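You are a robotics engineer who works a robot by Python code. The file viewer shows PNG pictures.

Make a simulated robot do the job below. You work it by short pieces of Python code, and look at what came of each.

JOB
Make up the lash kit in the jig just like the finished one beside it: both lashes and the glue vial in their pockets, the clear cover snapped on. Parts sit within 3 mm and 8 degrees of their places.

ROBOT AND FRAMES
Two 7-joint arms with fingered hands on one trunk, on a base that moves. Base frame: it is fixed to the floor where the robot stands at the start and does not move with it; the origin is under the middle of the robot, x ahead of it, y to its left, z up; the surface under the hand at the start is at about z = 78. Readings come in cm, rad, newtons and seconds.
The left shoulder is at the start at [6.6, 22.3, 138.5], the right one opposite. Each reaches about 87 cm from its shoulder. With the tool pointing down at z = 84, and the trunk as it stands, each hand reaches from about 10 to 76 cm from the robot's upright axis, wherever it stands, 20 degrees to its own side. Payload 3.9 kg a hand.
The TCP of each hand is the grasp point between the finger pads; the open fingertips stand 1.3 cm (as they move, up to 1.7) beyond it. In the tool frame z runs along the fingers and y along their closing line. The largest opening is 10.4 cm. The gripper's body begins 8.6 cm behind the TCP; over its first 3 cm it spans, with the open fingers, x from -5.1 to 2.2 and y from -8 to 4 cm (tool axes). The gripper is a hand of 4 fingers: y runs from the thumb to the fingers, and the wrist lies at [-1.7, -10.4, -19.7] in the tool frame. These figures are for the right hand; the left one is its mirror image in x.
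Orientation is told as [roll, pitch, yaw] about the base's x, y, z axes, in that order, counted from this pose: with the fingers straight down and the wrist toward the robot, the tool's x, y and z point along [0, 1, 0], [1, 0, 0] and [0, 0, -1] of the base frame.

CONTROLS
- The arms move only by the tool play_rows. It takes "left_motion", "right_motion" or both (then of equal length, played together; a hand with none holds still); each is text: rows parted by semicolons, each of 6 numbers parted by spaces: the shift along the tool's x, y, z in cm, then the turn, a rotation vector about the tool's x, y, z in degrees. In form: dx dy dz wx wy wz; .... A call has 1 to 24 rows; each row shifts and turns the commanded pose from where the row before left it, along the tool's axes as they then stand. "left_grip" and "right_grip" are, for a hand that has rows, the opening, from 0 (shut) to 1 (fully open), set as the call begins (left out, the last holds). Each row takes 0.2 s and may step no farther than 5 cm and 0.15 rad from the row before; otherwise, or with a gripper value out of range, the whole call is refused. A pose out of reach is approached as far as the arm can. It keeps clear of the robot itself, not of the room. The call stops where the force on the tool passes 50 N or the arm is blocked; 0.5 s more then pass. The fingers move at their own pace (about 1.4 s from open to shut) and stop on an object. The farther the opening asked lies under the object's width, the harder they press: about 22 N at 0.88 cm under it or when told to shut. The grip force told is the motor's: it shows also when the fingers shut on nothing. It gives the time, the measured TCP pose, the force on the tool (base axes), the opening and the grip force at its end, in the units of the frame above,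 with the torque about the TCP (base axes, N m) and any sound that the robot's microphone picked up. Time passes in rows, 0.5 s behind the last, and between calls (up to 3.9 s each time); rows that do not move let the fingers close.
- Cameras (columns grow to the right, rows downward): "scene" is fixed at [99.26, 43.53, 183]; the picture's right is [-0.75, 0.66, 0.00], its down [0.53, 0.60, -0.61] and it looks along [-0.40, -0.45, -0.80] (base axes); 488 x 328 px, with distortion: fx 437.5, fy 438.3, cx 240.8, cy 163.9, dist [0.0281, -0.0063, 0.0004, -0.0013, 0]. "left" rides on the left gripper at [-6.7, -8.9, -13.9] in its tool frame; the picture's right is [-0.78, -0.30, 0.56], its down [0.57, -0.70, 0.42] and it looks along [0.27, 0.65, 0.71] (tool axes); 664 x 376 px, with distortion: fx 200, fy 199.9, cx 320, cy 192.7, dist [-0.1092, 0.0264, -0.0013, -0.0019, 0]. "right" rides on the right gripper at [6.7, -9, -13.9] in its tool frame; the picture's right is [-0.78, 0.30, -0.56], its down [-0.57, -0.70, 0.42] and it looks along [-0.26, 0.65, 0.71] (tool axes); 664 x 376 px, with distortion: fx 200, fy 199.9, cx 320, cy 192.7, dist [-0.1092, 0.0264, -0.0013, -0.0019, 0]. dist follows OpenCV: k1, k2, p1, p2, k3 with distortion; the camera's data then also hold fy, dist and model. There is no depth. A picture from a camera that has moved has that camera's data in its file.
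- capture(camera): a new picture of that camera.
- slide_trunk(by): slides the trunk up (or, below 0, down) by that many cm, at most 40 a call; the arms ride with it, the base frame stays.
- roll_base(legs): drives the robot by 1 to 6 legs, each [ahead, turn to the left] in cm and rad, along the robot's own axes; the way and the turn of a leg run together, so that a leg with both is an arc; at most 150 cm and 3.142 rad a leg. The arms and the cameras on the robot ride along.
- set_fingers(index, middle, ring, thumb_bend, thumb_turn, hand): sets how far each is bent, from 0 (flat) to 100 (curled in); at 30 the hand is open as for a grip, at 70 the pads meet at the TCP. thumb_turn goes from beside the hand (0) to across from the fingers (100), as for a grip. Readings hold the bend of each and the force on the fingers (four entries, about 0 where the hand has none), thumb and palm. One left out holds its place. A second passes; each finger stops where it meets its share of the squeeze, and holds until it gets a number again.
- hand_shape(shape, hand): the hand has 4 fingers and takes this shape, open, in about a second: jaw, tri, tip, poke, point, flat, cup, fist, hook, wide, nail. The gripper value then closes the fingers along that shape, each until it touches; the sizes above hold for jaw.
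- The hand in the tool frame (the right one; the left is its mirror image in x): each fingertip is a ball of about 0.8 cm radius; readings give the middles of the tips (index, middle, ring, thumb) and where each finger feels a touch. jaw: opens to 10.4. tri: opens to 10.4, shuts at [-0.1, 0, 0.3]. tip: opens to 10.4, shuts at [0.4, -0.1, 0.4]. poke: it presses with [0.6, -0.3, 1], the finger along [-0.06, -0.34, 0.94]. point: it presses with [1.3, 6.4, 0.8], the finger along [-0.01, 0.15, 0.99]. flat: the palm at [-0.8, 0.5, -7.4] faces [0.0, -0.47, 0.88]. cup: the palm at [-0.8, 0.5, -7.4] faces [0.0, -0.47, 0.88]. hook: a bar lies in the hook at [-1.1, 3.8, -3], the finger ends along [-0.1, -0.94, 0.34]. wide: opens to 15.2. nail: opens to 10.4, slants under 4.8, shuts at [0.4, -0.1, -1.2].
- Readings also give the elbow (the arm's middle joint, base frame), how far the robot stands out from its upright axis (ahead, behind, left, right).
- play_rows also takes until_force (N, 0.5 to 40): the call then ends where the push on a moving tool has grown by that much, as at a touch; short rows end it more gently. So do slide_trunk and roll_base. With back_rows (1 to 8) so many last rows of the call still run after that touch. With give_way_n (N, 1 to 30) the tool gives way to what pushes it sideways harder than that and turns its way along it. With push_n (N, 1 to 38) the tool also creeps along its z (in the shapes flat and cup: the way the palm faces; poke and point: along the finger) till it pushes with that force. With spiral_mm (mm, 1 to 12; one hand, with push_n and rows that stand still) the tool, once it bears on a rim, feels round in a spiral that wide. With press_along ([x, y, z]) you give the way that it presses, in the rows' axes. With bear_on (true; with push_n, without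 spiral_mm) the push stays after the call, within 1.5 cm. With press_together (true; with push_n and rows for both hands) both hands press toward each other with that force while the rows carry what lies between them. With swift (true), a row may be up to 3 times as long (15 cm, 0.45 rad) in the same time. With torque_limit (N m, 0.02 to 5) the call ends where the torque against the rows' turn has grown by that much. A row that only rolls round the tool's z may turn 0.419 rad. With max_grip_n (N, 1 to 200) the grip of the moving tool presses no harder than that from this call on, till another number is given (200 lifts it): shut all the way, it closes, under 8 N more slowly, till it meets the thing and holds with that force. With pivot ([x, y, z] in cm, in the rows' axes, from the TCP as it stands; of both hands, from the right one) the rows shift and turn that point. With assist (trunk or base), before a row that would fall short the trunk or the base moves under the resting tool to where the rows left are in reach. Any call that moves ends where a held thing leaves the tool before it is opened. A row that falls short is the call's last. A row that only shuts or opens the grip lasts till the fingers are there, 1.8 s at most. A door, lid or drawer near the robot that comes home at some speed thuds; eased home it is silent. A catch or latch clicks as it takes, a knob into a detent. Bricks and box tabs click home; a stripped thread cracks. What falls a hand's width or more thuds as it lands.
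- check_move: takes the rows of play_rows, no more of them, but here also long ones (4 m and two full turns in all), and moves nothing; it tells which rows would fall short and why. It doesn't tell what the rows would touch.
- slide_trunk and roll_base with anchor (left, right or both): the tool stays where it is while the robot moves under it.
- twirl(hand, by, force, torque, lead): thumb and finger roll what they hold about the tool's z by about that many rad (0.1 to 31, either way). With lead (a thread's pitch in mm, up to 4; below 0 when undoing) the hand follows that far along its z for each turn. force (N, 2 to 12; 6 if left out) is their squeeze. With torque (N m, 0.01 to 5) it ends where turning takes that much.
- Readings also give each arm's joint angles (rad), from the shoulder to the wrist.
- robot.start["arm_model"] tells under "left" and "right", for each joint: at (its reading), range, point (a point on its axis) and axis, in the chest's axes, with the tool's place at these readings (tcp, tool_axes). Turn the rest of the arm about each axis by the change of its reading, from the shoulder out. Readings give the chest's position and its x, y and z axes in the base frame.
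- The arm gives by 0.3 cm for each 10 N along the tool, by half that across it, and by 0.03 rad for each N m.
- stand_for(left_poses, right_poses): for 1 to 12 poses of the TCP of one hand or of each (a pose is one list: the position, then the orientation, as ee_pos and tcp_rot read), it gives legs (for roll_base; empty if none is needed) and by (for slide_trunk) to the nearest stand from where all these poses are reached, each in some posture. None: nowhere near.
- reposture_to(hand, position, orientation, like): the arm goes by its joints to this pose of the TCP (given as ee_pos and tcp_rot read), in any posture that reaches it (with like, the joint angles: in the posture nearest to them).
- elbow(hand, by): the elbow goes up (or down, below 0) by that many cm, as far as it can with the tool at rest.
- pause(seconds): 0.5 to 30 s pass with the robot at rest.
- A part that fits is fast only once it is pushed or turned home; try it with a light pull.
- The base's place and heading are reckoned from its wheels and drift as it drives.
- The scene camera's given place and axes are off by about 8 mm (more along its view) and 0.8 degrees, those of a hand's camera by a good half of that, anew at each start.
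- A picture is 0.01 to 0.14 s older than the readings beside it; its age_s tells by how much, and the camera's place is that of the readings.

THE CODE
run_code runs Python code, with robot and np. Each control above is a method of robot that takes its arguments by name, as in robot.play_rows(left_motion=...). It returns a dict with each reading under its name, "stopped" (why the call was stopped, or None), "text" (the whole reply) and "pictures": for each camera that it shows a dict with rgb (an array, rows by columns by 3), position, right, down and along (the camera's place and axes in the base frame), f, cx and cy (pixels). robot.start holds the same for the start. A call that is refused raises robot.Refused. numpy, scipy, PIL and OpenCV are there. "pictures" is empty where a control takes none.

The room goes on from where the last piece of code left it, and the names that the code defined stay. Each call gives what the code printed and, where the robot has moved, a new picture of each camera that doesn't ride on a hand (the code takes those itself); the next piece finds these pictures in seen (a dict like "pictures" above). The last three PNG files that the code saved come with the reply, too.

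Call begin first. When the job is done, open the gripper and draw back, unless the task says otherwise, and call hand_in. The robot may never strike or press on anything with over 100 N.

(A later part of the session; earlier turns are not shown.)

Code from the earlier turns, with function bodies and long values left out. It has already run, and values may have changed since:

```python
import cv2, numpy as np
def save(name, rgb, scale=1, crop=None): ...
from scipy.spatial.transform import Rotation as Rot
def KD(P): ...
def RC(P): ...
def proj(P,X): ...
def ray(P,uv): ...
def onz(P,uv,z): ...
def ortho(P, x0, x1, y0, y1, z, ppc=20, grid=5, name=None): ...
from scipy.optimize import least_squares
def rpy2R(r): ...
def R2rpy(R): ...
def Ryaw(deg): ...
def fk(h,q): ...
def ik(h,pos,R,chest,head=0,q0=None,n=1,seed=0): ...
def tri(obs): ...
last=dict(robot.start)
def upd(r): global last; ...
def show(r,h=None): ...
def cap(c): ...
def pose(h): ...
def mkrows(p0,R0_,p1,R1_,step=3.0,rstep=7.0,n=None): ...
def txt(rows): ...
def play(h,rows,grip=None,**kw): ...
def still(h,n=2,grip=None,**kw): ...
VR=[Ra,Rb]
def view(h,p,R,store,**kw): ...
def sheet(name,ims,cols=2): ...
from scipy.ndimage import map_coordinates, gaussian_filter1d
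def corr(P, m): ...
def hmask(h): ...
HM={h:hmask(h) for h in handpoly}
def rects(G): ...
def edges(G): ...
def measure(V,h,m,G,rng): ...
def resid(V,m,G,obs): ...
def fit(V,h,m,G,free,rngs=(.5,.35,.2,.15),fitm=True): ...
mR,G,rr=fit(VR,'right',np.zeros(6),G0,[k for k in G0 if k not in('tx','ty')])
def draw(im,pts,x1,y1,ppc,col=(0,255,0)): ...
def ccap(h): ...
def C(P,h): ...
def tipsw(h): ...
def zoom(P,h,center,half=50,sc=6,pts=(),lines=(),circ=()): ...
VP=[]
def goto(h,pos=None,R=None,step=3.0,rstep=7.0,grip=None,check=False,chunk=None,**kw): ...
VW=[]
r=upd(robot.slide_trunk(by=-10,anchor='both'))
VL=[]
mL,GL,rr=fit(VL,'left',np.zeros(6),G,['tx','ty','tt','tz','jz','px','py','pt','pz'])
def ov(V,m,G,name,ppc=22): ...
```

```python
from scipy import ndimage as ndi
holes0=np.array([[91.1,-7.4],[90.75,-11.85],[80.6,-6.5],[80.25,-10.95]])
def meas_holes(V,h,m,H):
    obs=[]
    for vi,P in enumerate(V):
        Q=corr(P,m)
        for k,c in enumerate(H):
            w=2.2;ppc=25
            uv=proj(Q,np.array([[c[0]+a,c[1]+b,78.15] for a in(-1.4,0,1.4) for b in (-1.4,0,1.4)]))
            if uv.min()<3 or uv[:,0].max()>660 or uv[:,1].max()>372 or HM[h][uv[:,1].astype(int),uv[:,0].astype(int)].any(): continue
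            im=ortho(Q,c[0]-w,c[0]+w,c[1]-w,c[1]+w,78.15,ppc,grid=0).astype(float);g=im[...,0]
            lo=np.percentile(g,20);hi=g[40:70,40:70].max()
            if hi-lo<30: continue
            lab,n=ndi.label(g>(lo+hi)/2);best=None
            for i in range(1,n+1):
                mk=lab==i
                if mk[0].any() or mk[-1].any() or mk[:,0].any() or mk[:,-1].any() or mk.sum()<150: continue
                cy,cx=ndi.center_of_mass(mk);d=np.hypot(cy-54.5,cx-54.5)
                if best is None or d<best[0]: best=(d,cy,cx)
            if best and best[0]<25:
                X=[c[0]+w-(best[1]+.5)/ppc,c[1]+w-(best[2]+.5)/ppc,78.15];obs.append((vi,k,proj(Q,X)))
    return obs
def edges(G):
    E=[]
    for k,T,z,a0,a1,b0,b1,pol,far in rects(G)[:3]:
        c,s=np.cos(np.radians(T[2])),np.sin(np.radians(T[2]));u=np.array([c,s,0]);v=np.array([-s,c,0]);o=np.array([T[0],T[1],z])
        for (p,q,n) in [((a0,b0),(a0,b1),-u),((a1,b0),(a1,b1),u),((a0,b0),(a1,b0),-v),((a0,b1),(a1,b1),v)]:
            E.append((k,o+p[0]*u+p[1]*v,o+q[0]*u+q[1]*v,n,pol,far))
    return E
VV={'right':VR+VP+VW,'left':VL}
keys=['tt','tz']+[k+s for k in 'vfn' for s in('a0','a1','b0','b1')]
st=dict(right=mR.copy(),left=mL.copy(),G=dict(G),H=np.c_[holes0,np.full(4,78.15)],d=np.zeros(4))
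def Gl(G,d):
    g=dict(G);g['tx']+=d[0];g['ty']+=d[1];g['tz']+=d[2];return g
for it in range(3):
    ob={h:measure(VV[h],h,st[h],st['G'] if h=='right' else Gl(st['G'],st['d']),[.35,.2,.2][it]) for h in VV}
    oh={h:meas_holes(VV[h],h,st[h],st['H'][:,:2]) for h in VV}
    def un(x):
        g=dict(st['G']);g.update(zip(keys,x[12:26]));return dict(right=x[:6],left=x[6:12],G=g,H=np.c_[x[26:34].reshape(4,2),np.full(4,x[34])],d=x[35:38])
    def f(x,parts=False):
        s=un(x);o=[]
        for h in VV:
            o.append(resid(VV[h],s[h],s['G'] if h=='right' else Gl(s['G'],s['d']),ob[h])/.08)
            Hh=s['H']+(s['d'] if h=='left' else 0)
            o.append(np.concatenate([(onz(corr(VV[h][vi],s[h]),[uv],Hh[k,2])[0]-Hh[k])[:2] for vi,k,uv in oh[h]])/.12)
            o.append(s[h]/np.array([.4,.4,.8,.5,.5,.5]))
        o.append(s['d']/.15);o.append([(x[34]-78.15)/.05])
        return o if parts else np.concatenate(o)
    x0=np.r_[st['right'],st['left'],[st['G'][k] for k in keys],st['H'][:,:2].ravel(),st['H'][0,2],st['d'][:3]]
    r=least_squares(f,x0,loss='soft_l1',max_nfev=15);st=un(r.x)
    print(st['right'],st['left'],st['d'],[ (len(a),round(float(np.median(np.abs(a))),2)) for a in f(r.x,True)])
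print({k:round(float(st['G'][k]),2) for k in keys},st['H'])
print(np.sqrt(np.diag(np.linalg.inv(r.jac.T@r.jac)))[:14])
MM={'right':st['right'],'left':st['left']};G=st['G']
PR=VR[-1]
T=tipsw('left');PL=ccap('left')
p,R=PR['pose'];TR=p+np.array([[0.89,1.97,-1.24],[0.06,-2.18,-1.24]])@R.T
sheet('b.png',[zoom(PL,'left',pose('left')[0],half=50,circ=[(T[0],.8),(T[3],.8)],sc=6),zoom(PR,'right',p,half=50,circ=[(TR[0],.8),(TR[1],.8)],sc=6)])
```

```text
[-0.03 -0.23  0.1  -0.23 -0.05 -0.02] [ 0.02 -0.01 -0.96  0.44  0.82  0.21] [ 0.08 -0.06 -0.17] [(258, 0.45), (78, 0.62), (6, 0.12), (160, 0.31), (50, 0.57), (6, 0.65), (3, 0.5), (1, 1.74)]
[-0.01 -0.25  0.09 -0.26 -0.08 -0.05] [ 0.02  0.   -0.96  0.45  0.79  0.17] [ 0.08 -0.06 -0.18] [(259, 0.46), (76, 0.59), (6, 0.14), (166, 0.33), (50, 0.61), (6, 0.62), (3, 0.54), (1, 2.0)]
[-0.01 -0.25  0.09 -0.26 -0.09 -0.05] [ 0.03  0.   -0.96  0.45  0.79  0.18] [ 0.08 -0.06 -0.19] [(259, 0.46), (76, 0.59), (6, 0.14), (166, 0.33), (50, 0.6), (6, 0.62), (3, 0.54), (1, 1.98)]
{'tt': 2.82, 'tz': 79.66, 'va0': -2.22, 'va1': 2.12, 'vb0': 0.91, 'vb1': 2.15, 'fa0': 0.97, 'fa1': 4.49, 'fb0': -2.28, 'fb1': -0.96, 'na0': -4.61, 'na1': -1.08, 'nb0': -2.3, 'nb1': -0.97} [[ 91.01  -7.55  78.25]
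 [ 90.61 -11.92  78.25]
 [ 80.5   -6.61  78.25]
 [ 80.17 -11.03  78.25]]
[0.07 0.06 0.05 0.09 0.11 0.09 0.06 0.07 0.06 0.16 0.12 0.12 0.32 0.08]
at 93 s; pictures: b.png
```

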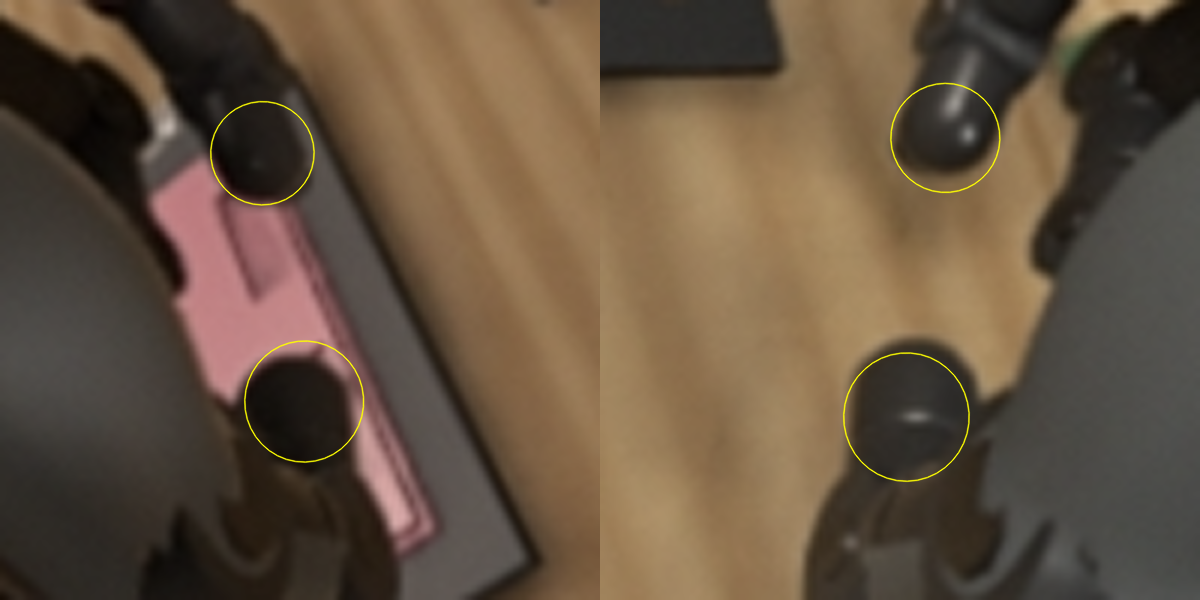

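```python
goto('left',[60,-2,96],-50)
VP2=[]
view('left',[56,-5,95],-90,VP2)
view('left',[53,-6,88],-120,VP2)
def lash_poly(Lb,we,wm,n=9):
    # local: a along the length, b toward hairs; origin mid of bounding box
    a=np.linspace(Lb/2,-Lb/2,n);b=wm/2-(wm-we)*(a/(Lb/2))**2
    return np.r_[[[-Lb/2,-wm/2],[Lb/2,-wm/2]],np.c_[a,b]]
def lash_pts(x,dims):
    # x: X,Y,Ztop,hair yaw deg
    t=np.radians(x[3]);nb=np.array([np.cos(t),np.sin(t),0]);na=np.array([np.sin(t),-np.cos(t),0])
    pl=lash_poly(*dims);return np.array(x[:3])+pl[:,:1]*na+pl[:,1:]*nb
def lash_samples(x,dims):
    p=lash_pts(x,dims);S=[]
    for i in range(len(p)):
        a,b=p[i],p[(i+1)%len(p)];d=(b-a)/np.linalg.norm(b-a);n=np.array([d[1],-d[0],0])
        for f in ([.12,.27,.42,.58,.73,.88] if i==0 else ([.4,.6] if i in(1,len(p)-1) else [.5])): S.append((a+(b-a)*f,n,d))
    return S
def lash_meas(Q,h,x,dims,rng,chan,mask=True):
    g=chan(Q['rgb'].astype(float));o=[]
    for k,(c,n,d) in enumerate(lash_samples(x,dims)):
        ts=np.arange(-rng-.1,rng+.1,.02);uv=proj(Q,c+ts[:,None,None]*n+np.linspace(-.1,.1,3)[None,:,None]*d)
        if uv.min()<2 or uv[...,0].max()>661 or uv[...,1].max()>373: continue
        if mask and HM[h][uv[...,1].astype(int),uv[...,0].astype(int)].any(): continue
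        pr=map_coordinates(g,[uv[...,1],uv[...,0]],order=1).mean(1);dg=-gaussian_filter1d(pr,2.5,order=1);dg[:5]=0;dg[-5:]=0;i=dg.argmax()
        if dg[i]<1 or i<6 or i>len(ts)-7: continue
        o.append((k,proj(Q,c+(ts[i]+.01*(dg[i-1]-dg[i+1])/(dg[i-1]-2*dg[i]+dg[i+1]))*n)))
    return o
blue=lambda im:im[...,2]
def lash_fit(Qs,x,dims,chan=blue,freez=True,freed=False,rngs=(.5,.3,.2),mask=True):
    x=np.array(x,float);dims=np.array(dims,float)
    for rng in rngs:
        ob=[lash_meas(Q,h,x,dims,rng,chan,mask) for Q,h in Qs]
        z0=x[2];d0=dims.copy()
        def f(v):
            S=lash_samples(v[:4],v[4:]);o=[]
            for (Q,h),oo in zip(Qs,ob):
                if not oo: continue
                X=onz(Q,[u for k,u in oo],v[2]);o+= [np.dot(X[j]-S[k][0],S[k][1])/.05 for j,(k,u) in enumerate(oo)]
            return np.r_[o,(v[2]-z0)/(1 if freez else 1e-3),(v[4:]-d0)/(1 if freed else 1e-3)]
        r=least_squares(f,np.r_[x,dims],loss='soft_l1');x=r.x[:4];dims=r.x[4:]
    return x,dims,(len(r.fun),round(float(np.median(abs(r.fun))*.05),3))
def lash_lines(x,dims,H=1.4):
    p=lash_pts(x,dims);return [np.r_[p,p[:1]],np.r_[p,p[:1]]-[0,0,H]]
QP=[(C(P,'right'),'right') for P in VP]+[(C(P,'left'),'left') for P in VP2]
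xp,dp,e=lash_fit(QP,[52.6,-6.1,79.4,45],[3.35,.55,1.1],freed=True);print(xp,dp,e)
QW=[(C(P,'right'),'right') for P in VW+[VR[9]]]
xw,dw,e=lash_fit(QW,[66.8,-26.9,79.4,-62],[3.35,.55,1.1],freed=True);print(xw,dw,e)
sheet('a.png',[zoom(P,h,xp[:3],half=30,sc=6,lines=lash_lines(xp,dp)) for P,h in [(P,'right') for P in VP]+[(P,'left') for P in VP2+VL[3:4]]]+[zoom(P,'right',xw[:3],half=30,sc=6,lines=lash_lines(xw,dw)) for P in VW+[VR[9]]],4)
save('b.png',VP2[-1]['rgb'],2)
save('c.png',cap('scene')['rgb'],6,(180,100,340,260))
```

```text
left pos [56.16, -5.2, 94.91] rot [ -0.34  -0.23 -90.01] F [0.5, 0.0, -0.3] w 2.73 gf 0.1 elbow [45.31, 38.3, 112.88]
stopped None base [13.4, 10.67, -0.001] chest [13.58, 10.77, 128.48] t 96.2
left pos [53.07, -5.79, 87.94] rot [  -0.34    0.17 -120.21] F [-0.1, -0.7, -0.3] w 2.73 gf 0.1 elbow [45.88, 34.18, 112.35]
stopped None base [13.4, 10.67, -0.001] chest [13.57, 10.73, 128.48] t 97.6
[52.62 -6.01 79.48 44.4 ] [3.3  0.58 1.07] (103, 0.074)
[ 67.04 -26.6   80.1  -61.25] [3.36 0.63 1.12] (76, 0.035)
at 98 s; pictures: scene, a.png, b.png, c.png
```

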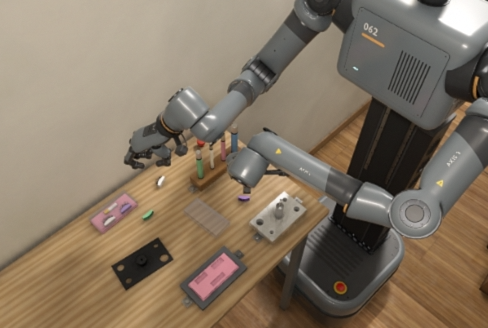

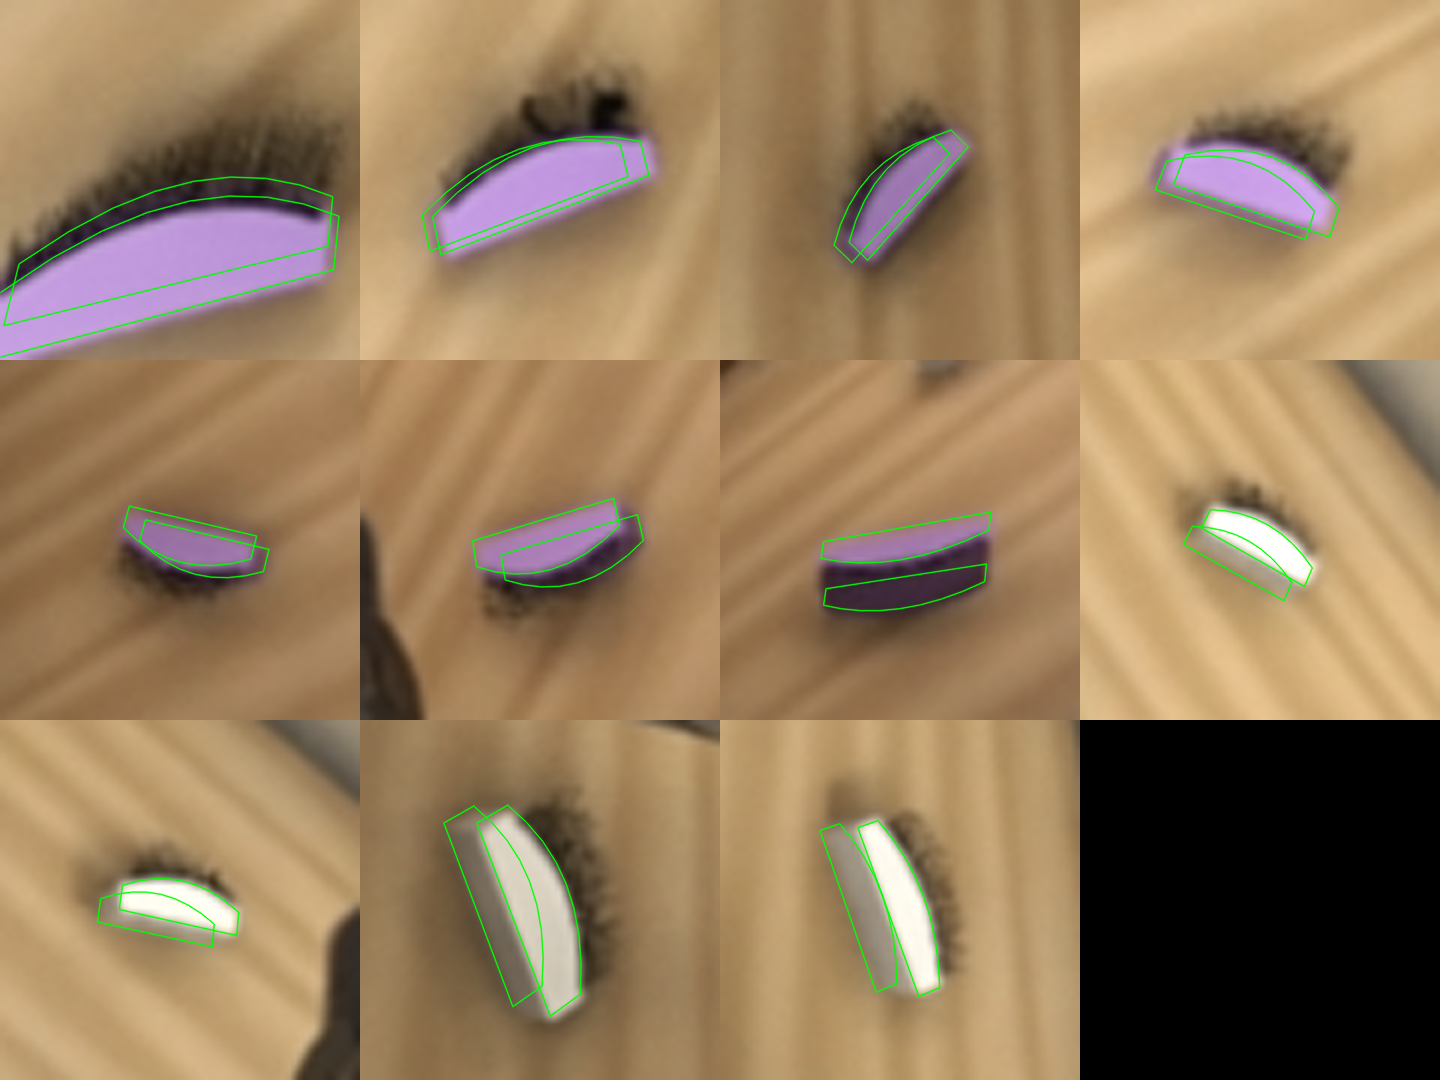

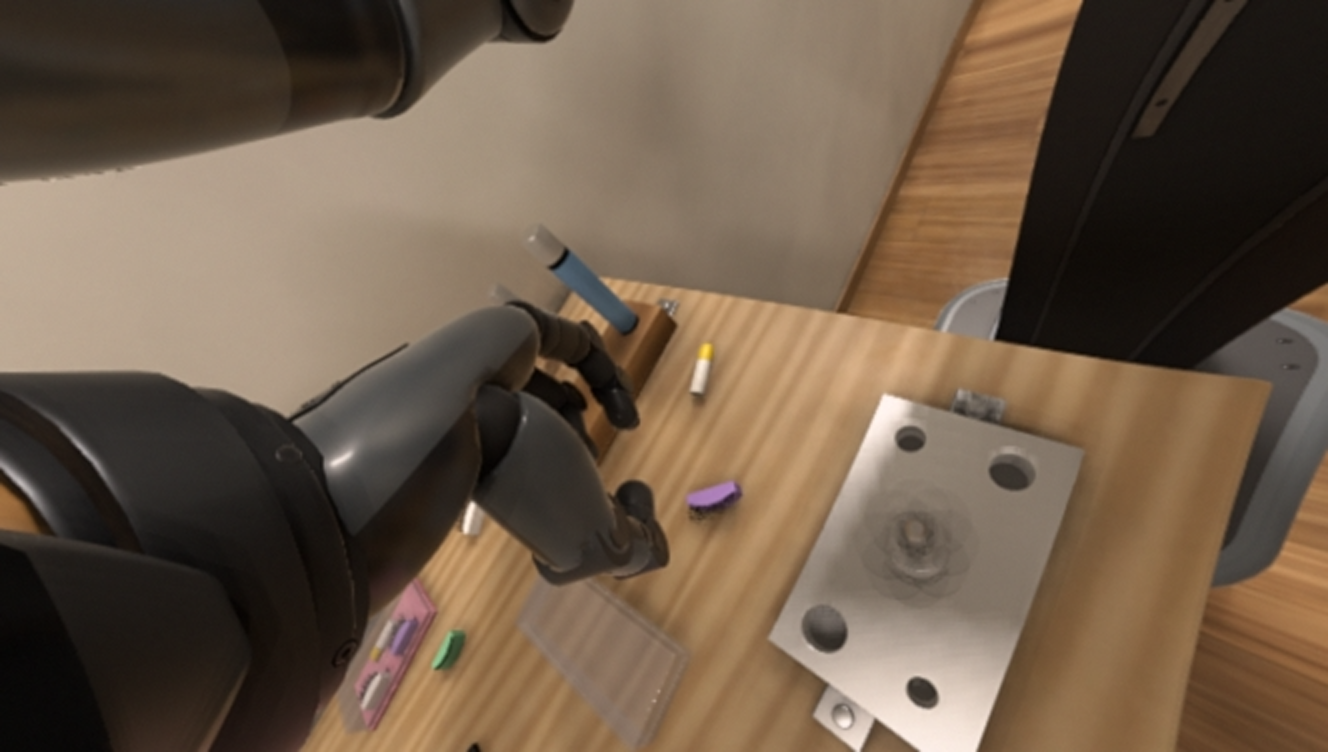

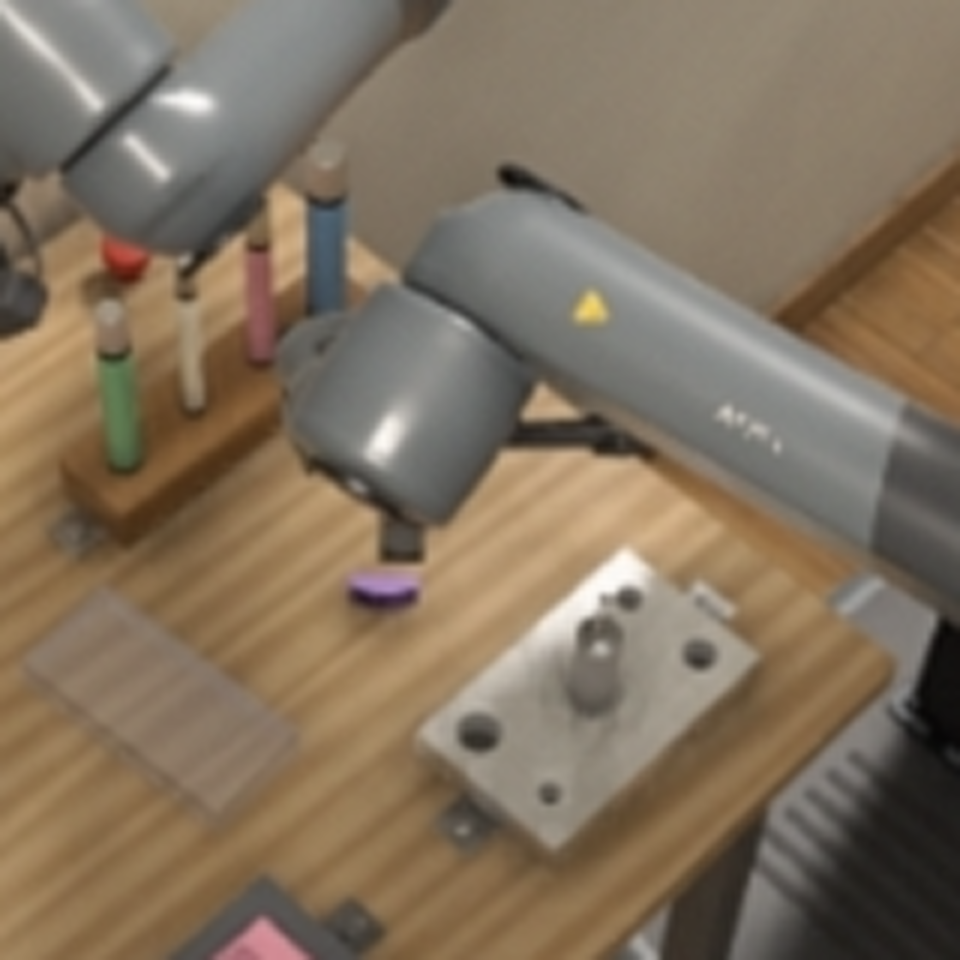

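```python
DIM=np.array([3.3,.58,1.08])
MID={'left':np.array([-0.45,-0.13,-1.3]),'right':np.array([0.42,-0.15,-1.3])}
def settle(h,pos,R,n=3,tol=.07,rtol=.35):
    if np.isscalar(R): R=Ryaw(R)
    for i in range(n):
        p,Rc=pose(h)
        if np.linalg.norm(p-pos)<tol and np.degrees(Rot.from_matrix(Rc.T@R).magnitude())<rtol: break
        goto(h,pos,R,step=1.0,rstep=4)
    p,Rc=pose(h);return p-pos
def tcp_for(h,point,R): return np.array(point)-R@MID[h]
r=still('left',4,grip=.31);print(r['left_width'],r['left_fingertips'])
Rg=Ryaw(44.4-180+15)
pg=tcp_for('left',[52.62,-6.0,79.1],Rg);print(pg)
goto('left',pg+[0,0,4],Rg,step=1.5);print(settle('left',pg+[0,0,3],Rg));show(last,'left')
P=ccap('left');T=tipsw('left');print(T)
x1,_,e=lash_fit([(C(P,'left'),'left')],xp,DIM,freez=False,mask=False);print(x1,e)
sheet('a.png',[zoom(P,'left',xp[:3],half=50,sc=8,lines=lash_lines(xp,DIM,1.5),circ=[(T[0],.8),(T[3],.8)])],1);save('b.png',P['rgb'],2)
```

```text
3.31 [[-0.95, 2.35, -1.16], [1.11, -0.28, -4.58], [3.02, -0.74, -5.44], [-0.05, -2.54, -1.25]]
[52.94 -6.34 77.8 ]
[ 0.05 -0.03 -0.03]
left pos [52.99, -6.37, 80.77] rot [  -0.17    0.06 -120.61] F [0.2, -1.1, -0.2] w 3.31 gf 0.0 elbow [43.88, 31.86, 110.63]
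stopped None base [13.4, 10.67, -0.001] chest [13.56, 10.77, 128.48] t 102.1
[[50.98 -7.91 81.93]
 [54.1  -6.71 85.35]
 [55.98 -7.28 86.2 ]
 [54.24 -4.16 82.02]]
[52.68 -5.93 79.48 43.31] (22, 0.027)
at 102 s; pictures: scene, a.png, b.png
```

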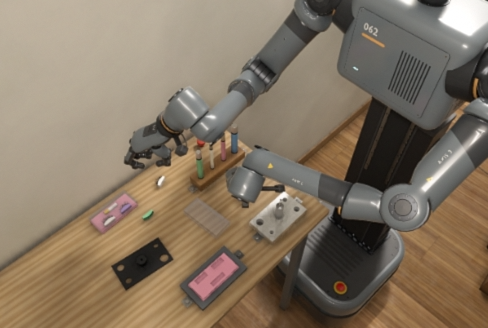

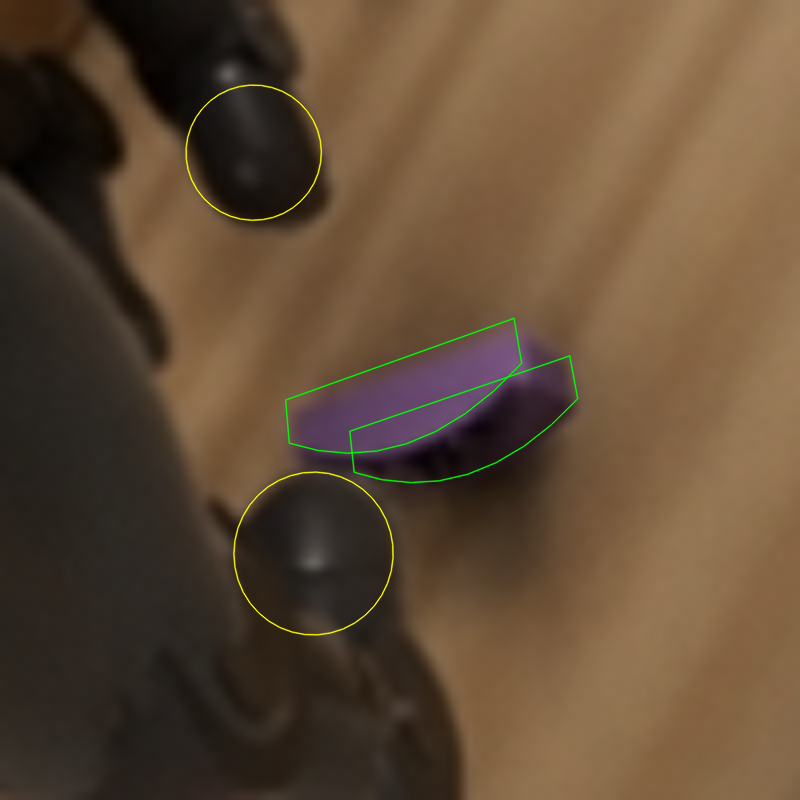

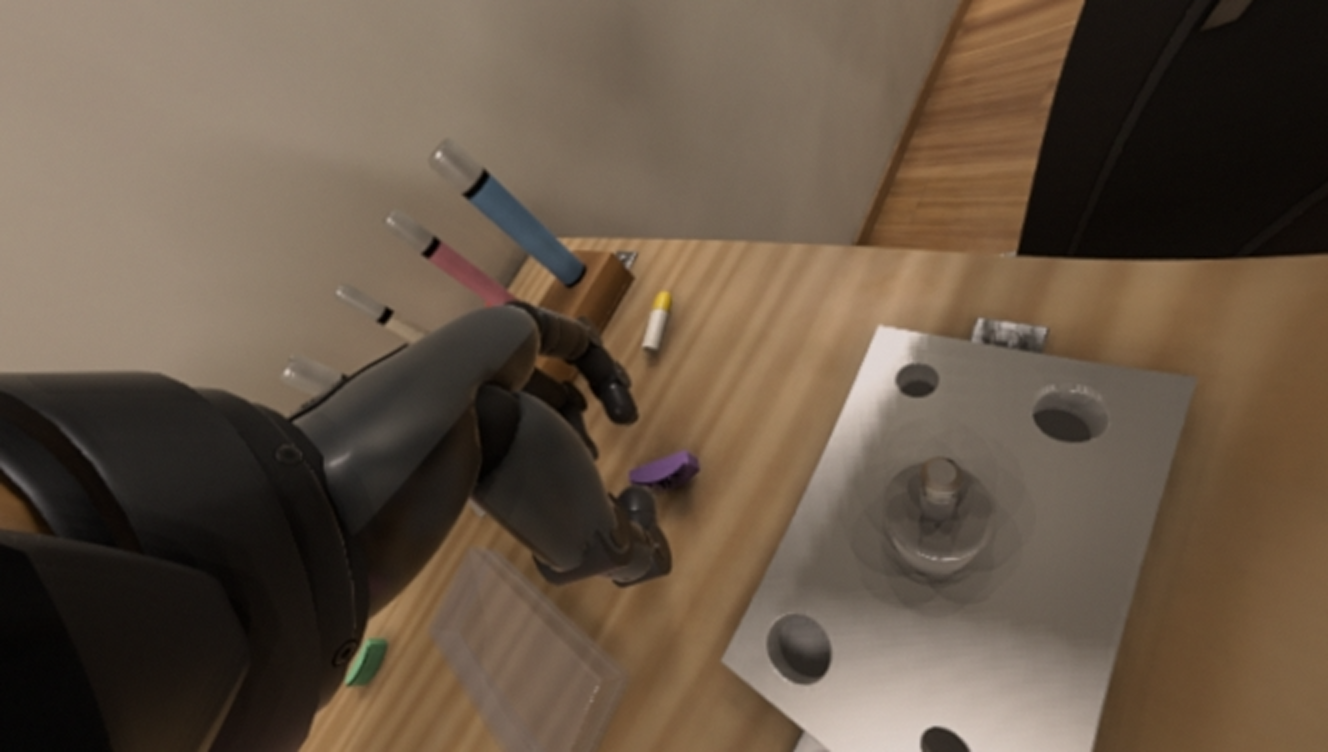

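```python
pg=tcp_for('left',[52.66,-5.95,79.08],Rg)
r=goto('left',pg,Rg,step=.4,until_force=4);print(settle('left',pg,Rg));show(last,'left')
P0=ccap('left');T0=tipsw('left')
r=still('left',10,grip=0.0,max_grip_n=5);print(r['text'])
P=ccap('left');T=tipsw('left');print(T)
sheet('a.png',[zoom(P0,'left',xp[:3],half=40,sc=8,lines=lash_lines(xp,DIM,1.5),circ=[(T0[0],.8),(T0[3],.8)]),zoom(P,'left',xp[:3],half=40,sc=8,lines=lash_lines(xp,DIM,1.5),circ=[(T[0],.8),(T[3],.8)])],2)
```

```text
[0.04 0.02 0.03]
left pos [53.02, -6.27, 77.81] rot [  -0.17    0.06 -120.61] F [-0.2, -0.4, -0.4] w 3.31 gf 0.1 elbow [43.79, 30.62, 109.56]
stopped None base [13.4, 10.67, -0.001] chest [13.57, 10.77, 128.47] t 104.1
time_s: 106.9
left_ee_pos: [53.02, -6.26, 77.82]
left_tcp_rot: [-0.003, 0.001, -2.105]
left_wrist_force: [-1.1, 0.5, -0.1]
left_mean force: [0.03, 0.14, -0.08]
left_wrist_torque: [-0.02, 0.01, 0.01]
left_width: 0.72
left_gripper_force: 4.6
left_shape: nail
left_bend: [75.0, 99.0, 100.0, 50.0, 100.0]
left_finger forces: [4.0, 0.1, 0.0, 0.1, 4.4, 0.1]
left_fingertips: [[-0.8, 0.82, -1.21], [1.15, -0.28, -5.51], [3.02, -0.61, -6.15], [0.06, -1.48, -1.32]]
left_touch: [[-0.49, 0.27, -1.31], -, -, [-0.2, -0.99, -1.2]]
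left_joint angles: [0.853, 0.129, -1.321, 1.251, 1.426, -0.965, -1.049]
left_elbow: [43.79, 30.62, 109.56]
right_ee_pos: [71.87, -19.66, 97.92]
right_tcp_rot: [-0.007, 0.001, -0.785]
right_wrist_force: [-0.6, 0.0, -1.0]
right_mean force: [0.01, 0.03, 0.06]
right_wrist_torque: [-0.05, -0.03, 0.0]
right_width: 2.58
right_gripper_force: 0.1
right_shape: nail
right_bend: [71.0, 93.0, 95.0, 50.0, 100.0]
right_finger forces: [0.1, 0.0, 0.0, 0.0, 0.1, 0.1]
right_fingertips: [[0.91, 2.01, -1.03], [-1.12, -0.34, -4.64], [-3.11, -0.71, -5.38], [0.08, -2.18, -1.26]]
right_joint angles: [0.311, 0.412, -0.272, 1.81, -0.098, -1.703, 1.087]
right_elbow: [32.6, -21.64, 103.74]
left joints allow a turn about the tool's z of: [0.524, -1.745]
trunk travel left (down, up): [-73.8, 20.2]
robot x, y, heading: [13.4, 10.67, -0.001]
stands out: [64.4, 23.9, 29.0, 39.7]
chest position: [13.56, 10.78, 128.47]
chest axes: [[1.0, 0.0014, -0.0002], [-0.0014, 1.0, 0.0001], [0.0002, -0.0001, 1.0]]
stops so far: 1
[[51.92 -6.56 79.03]
 [54.16 -6.62 83.33]
 [55.94 -7.29 83.96]
 [53.83 -5.02 79.14]]
at 107 s; pictures: scene, a.png
```

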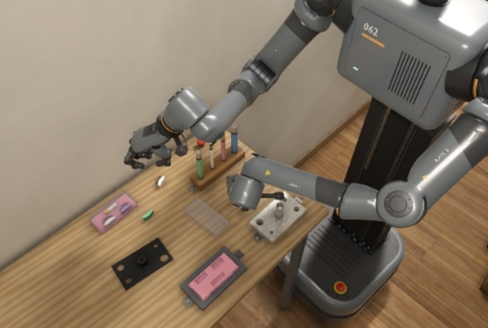

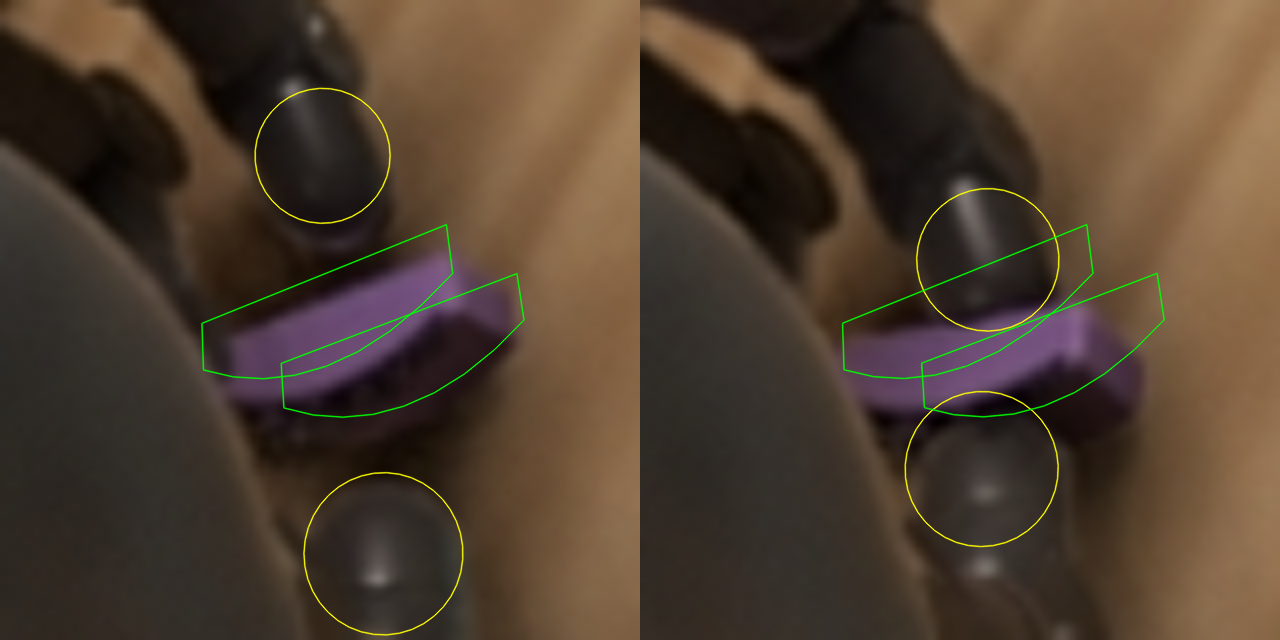

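```python
p,R=pose('left')
r=goto('left',p+[0,0,4],R,step=.8);show(r,'left');print(r['left_finger forces'])
Pa=ccap('left');Ta=tipsw('left')
r=goto('left',[57,-4,88],R,step=2)
r=goto('left',[70,3,88],-85,step=2,rstep=5);show(r,'left')
def pocket(k,h='right'):
    c,s=np.cos(np.radians(G['tt'])),np.sin(np.radians(G['tt']));a=(G[k+'a0']+G[k+'a1'])/2;b=(G[k+'b0']+G[k+'b1'])/2
    return np.array([G['tx']+a*c-b*s,G['ty']+a*s+b*c,G['tz']])+(st['d'] if h=='left' else 0)
print([pocket(k,'left') for k in 'vfn'])
Rp=Ryaw(2.6-90+20.5)
r=goto('left',tcp_for('left',pocket('f','left')+[0,0,4],Rp),Rp,step=2);show(r,'left');print(r['left_finger forces'],r['left_fingertips'],r['left_touch'])
P=ccap('left');T=tipsw('left')
sheet('a.png',[zoom(Pa,'left',(Ta[0]+Ta[3])/2,half=40,sc=8),zoom(P,'left',(T[0]+T[3])/2,half=40,sc=8)],2);save('b.png',P['rgb'],2)
```

```text
left pos [52.97, -6.23, 81.92] rot [  -0.17    0.06 -120.61] F [-1.1, 0.5, -0.4] w 0.72 gf 5.4 elbow [44.72, 32.57, 110.85]
stopped None base [13.4, 10.67, -0.001] chest [13.56, 10.78, 128.47] t 108.4
[3.9, 0.0, 0.0, 0.0, 4.4, 0.1]
left pos [70.03, 3.24, 88.16] rot [  0.29  -0.34 -84.91] F [0.2, 0.1, 0.4] w 0.68 gf 4.7 elbow [45.97, 38.2, 113.66]
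stopped None base [13.4, 10.67, -0.001] chest [13.52, 10.8, 128.49] t 111.8
[array([74.15,  7.72, 79.47]), array([77.09,  4.71, 79.47]), array([71.52,  4.42, 79.47])]
left pos [77.46, 4.65, 82.17] rot [  0.06   0.46 -66.75] F [0.2, 0.8, 0.2] w 0.68 gf 4.4 elbow [46.41, 32.13, 113.49]
stopped None base [13.4, 10.67, -0.001] chest [13.52, 10.8, 128.49] t 113.3
[4.4, 0.0, 0.0, 0.1, 4.6, 0.1] [[-0.8, 0.82, -1.21], [1.15, -0.28, -5.51], [3.07, -0.52, -6.31], [-0.11, -1.5, -1.27]] [[-0.6, 0.38, -1.32], None, None, [-0.35, -0.87, -1.3]]
at 113 s; pictures: scene, a.png, b.png
```

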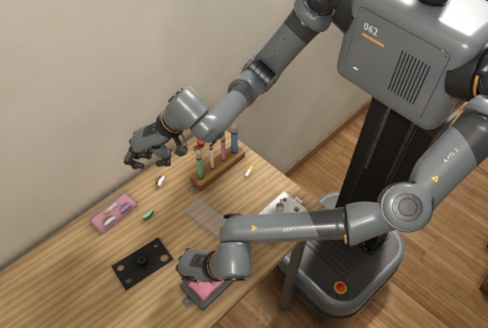

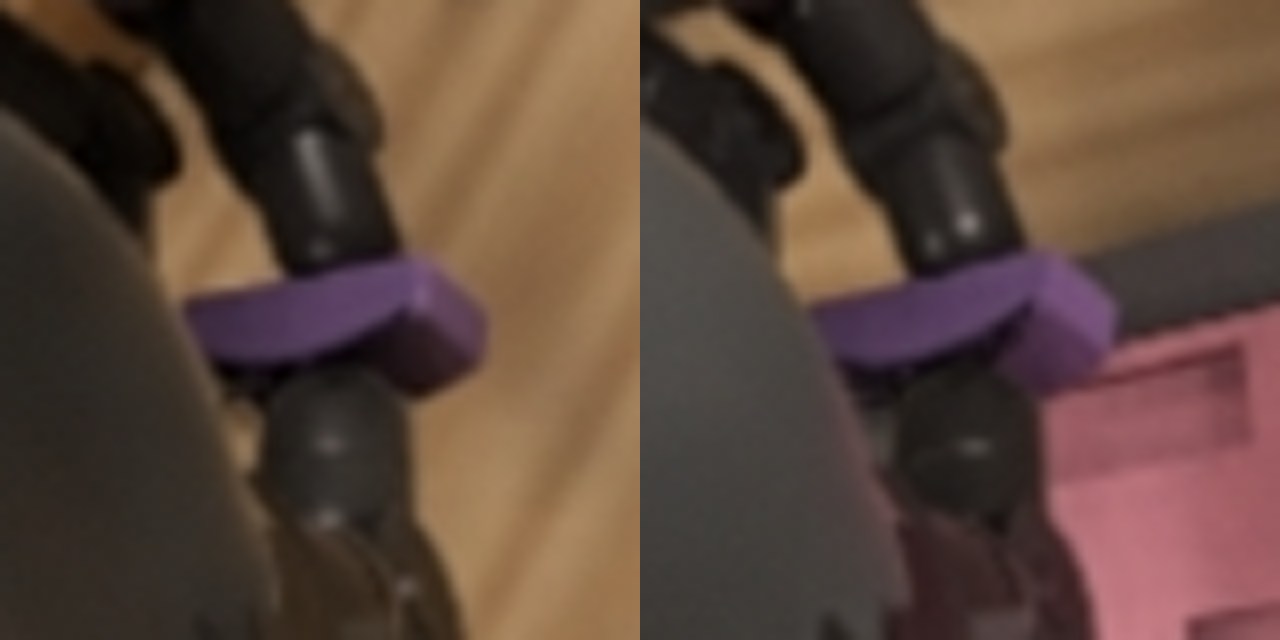

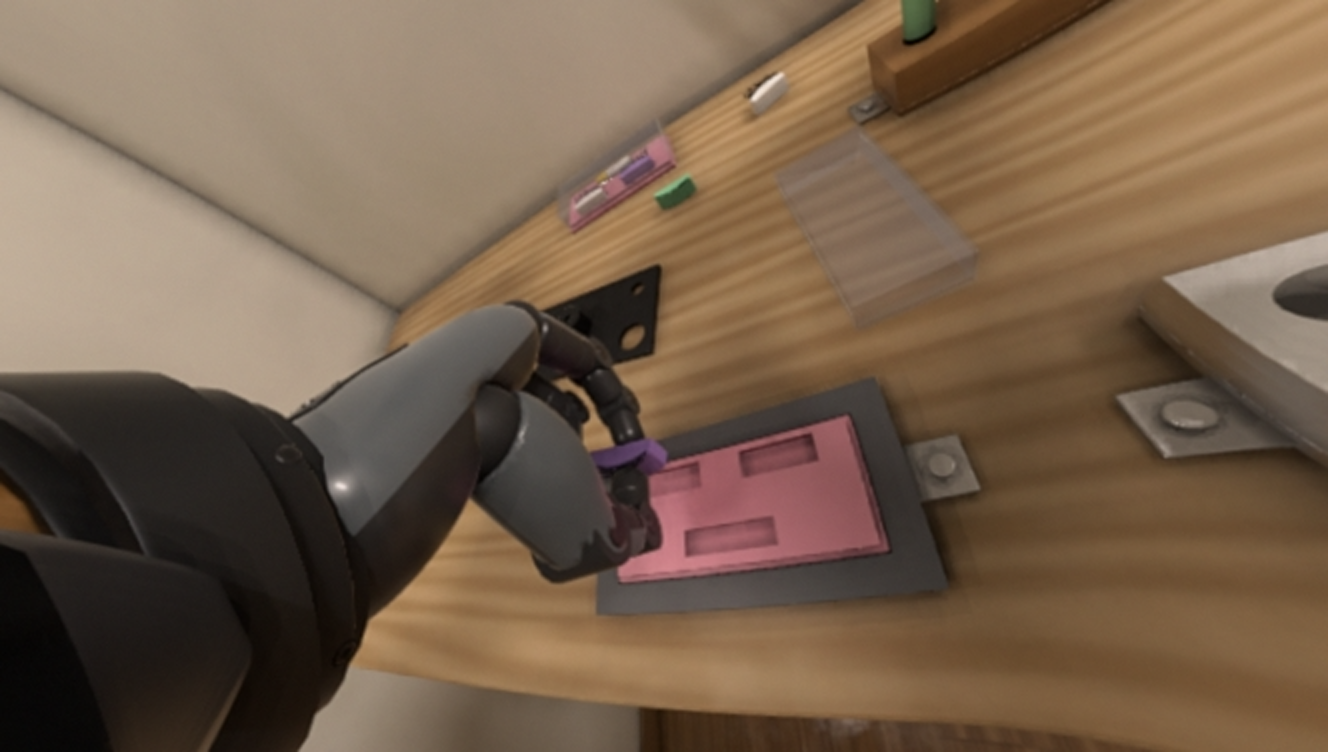

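```python
goto('right',[77,-12,92],10);r=goto('right',[78.5,-8.5,83],30,step=2);show(r)
PR=ccap('right');PL=ccap('left');T=tipsw('left');c=(T[0]+T[3])/2
sheet('a.png',[zoom(PL,'left',c,half=36,sc=10),zoom(PR,'right',c,half=36,sc=10)],2);save('b.png',PR['rgb'],2)
```

```text
left pos [77.48, 4.68, 82.14] rot [  0.06   0.46 -66.69] F [-0.3, -0.1, 0.3] w 0.68 gf 4.7 elbow [46.41, 32.13, 113.49]
right pos [78.36, -8.54, 83.08] rot [ 0.23 -0.11 29.97] F [0.5, 0.1, 0.9] w 2.58 gf 0.1 elbow [36.12, -22.88, 106.48]
stopped None base [13.4, 10.67, -0.001] chest [13.56, 10.8, 128.49] t 118.3
at 118 s; pictures: scene, a.png, b.png
```

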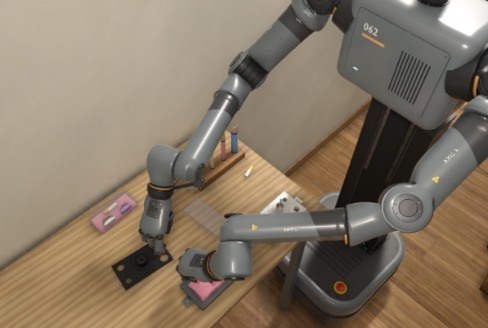

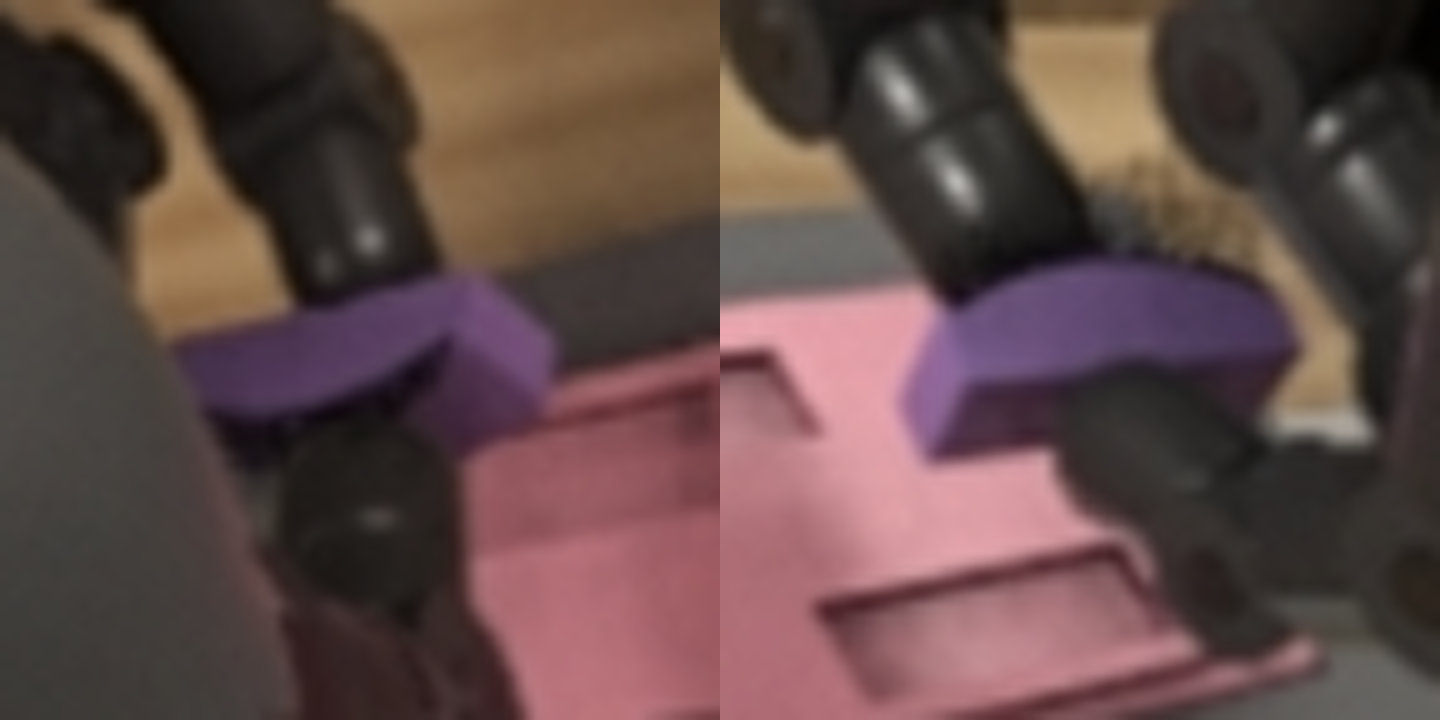

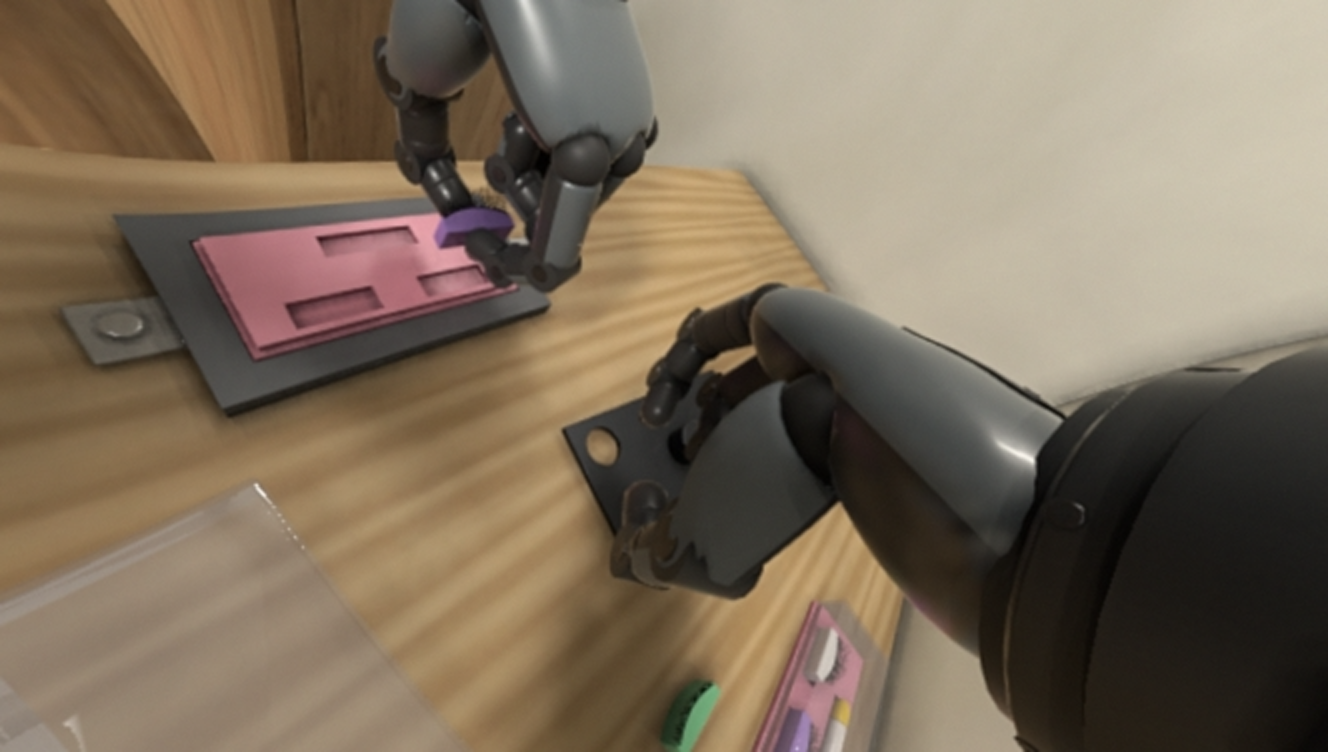

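```python
def reg(P,h,use='vfn',rngs=(.35,.2)):
    # shift the camera so that the pockets lie where G has them (tray frame of the right hand)
    Q=C(P,h);Q['position']=Q['position']-(st['d'] if h=='left' else 0);sh=np.zeros(3)
    for rng in rngs:
        Q2=dict(Q);Q2['position']=Q['position']+sh
        ob=[o for o in measure([Q2],h,np.zeros(6),G,rng) if edges(G)[o[1]][0] in use]
        def f(s):
            Q3=dict(Q);Q3['position']=Q['position']+s;return np.r_[resid([Q3],np.zeros(6),G,ob)/.05,s/np.array([.3,.3,.03])]
        r=least_squares(f,sh,loss='soft_l1');sh=r.x
    Q['position']=Q['position']+sh;print('reg',h,sh,len(ob),np.median(abs(r.fun)).round(2));Q['sh']=sh;return Q
def crop0(P,h,center,half):
    c=proj(C(P,h),center).round().astype(int);return np.array([np.clip(c[0]-half,0,664-2*half),np.clip(c[1]-half,0,376-2*half)])
def unz(P,h,center,half,sc,uv): return (np.array(uv,float)+.5)/sc-.5+crop0(P,h,center,half)
def zq(Q,center,half=36,sc=10,lines=(),c0=None):
    c=proj(Q,center).round().astype(int);x0=int(np.clip(c[0]-half,0,664-2*half));y0=int(np.clip(c[1]-half,0,376-2*half))
    im=cv2.resize(np.ascontiguousarray(Q['rgb'][y0:y0+2*half,x0:x0+2*half]),None,fx=sc,fy=sc,interpolation=cv2.INTER_CUBIC)
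    f=lambda X:((proj(Q,X)-[x0,y0]+.5)*sc-.5)
    for Ls in lines: cv2.polylines(im,[np.round(f(np.array(Ls))*16).astype(np.int32)],False,(0,255,0),1,cv2.LINE_AA,4)
    return im
def LR(x): # x: pos(3) of top centre, hair yaw, tilt about a, tilt about b
    return Rot.from_euler('ZXY',[x[3]-90,x[4],x[5]],degrees=True).as_matrix()
def Lw(x,loc): return np.array(x[:3])+np.array(loc)@LR(x).T
def corner(name,H=1.5):
    return [(-1 if name[0]=='n' else 1)*DIM[0]/2, -DIM[2]/2+(0 if name[1]=='b' else DIM[1]), 0 if name[2]=='t' else -H]
def Lwire(x,H=1.5):
    pl=lash_poly(*DIM);t=np.c_[pl,np.zeros(len(pl))];t=np.r_[t,t[:1]]
    return [Lw(x,t),Lw(x,t-[0,0,H])]+[Lw(x,[corner(a+'t',H),corner(a+'b',H)]) for a in('nb','nf','fb','ff')]
def Lfit(obs,x0,H=None):
    def f(v):
        return np.r_[np.concatenate([proj(Q,Lw(v,corner(n,v[6] if H is None else H)))-uv for Q,n,uv in obs]),(v[6]-1.5)/.3,v[4:6]/15]
    r=least_squares(f,np.r_[x0,1.5],loss='soft_l1');print('res px',np.abs(r.fun[:-3]).mean().round(2));return r.x
def pk_lines(): return [[e[1],e[2]] for e in edges(G)]
QL=reg(PL,'left','vn');QR=reg(PR,'right')
ob=[(QL,n,unz(PL,'left',c,36,10,uv)) for n,uv in dict(nbt=(473,272),nft=(448,330),nbb=(555,348),nfb=(545,405)).items()]
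ob+=[(QR,n,unz(PR,'right',c,36,10,uv)) for n,uv in dict(nbt=(248,383),nft=(222,312),nbb=(210,462),nfb=(180,400),fbt=(580,347),fft=(552,293)).items()]
xl=Lfit(ob,[77,4.7,84,92,0,0]);print(xl,c,pocket('f'))
sheet('a.png',[zq(Q,c,lines=Lwire(xl,xl[6])+pk_lines()) for Q in(QL,QR)],2)
```

```text
reg left [ 0.  -0.1  0. ] 15 0.15
reg right [ 0.04 -0.06 -0.  ] 20 0.32
res px 0.3
[77.19  4.89 83.96 91.81 11.02  0.74  1.35] [76.93  4.8  83.38] [77.01  4.77 79.66]
at 118 s; pictures: a.png
```

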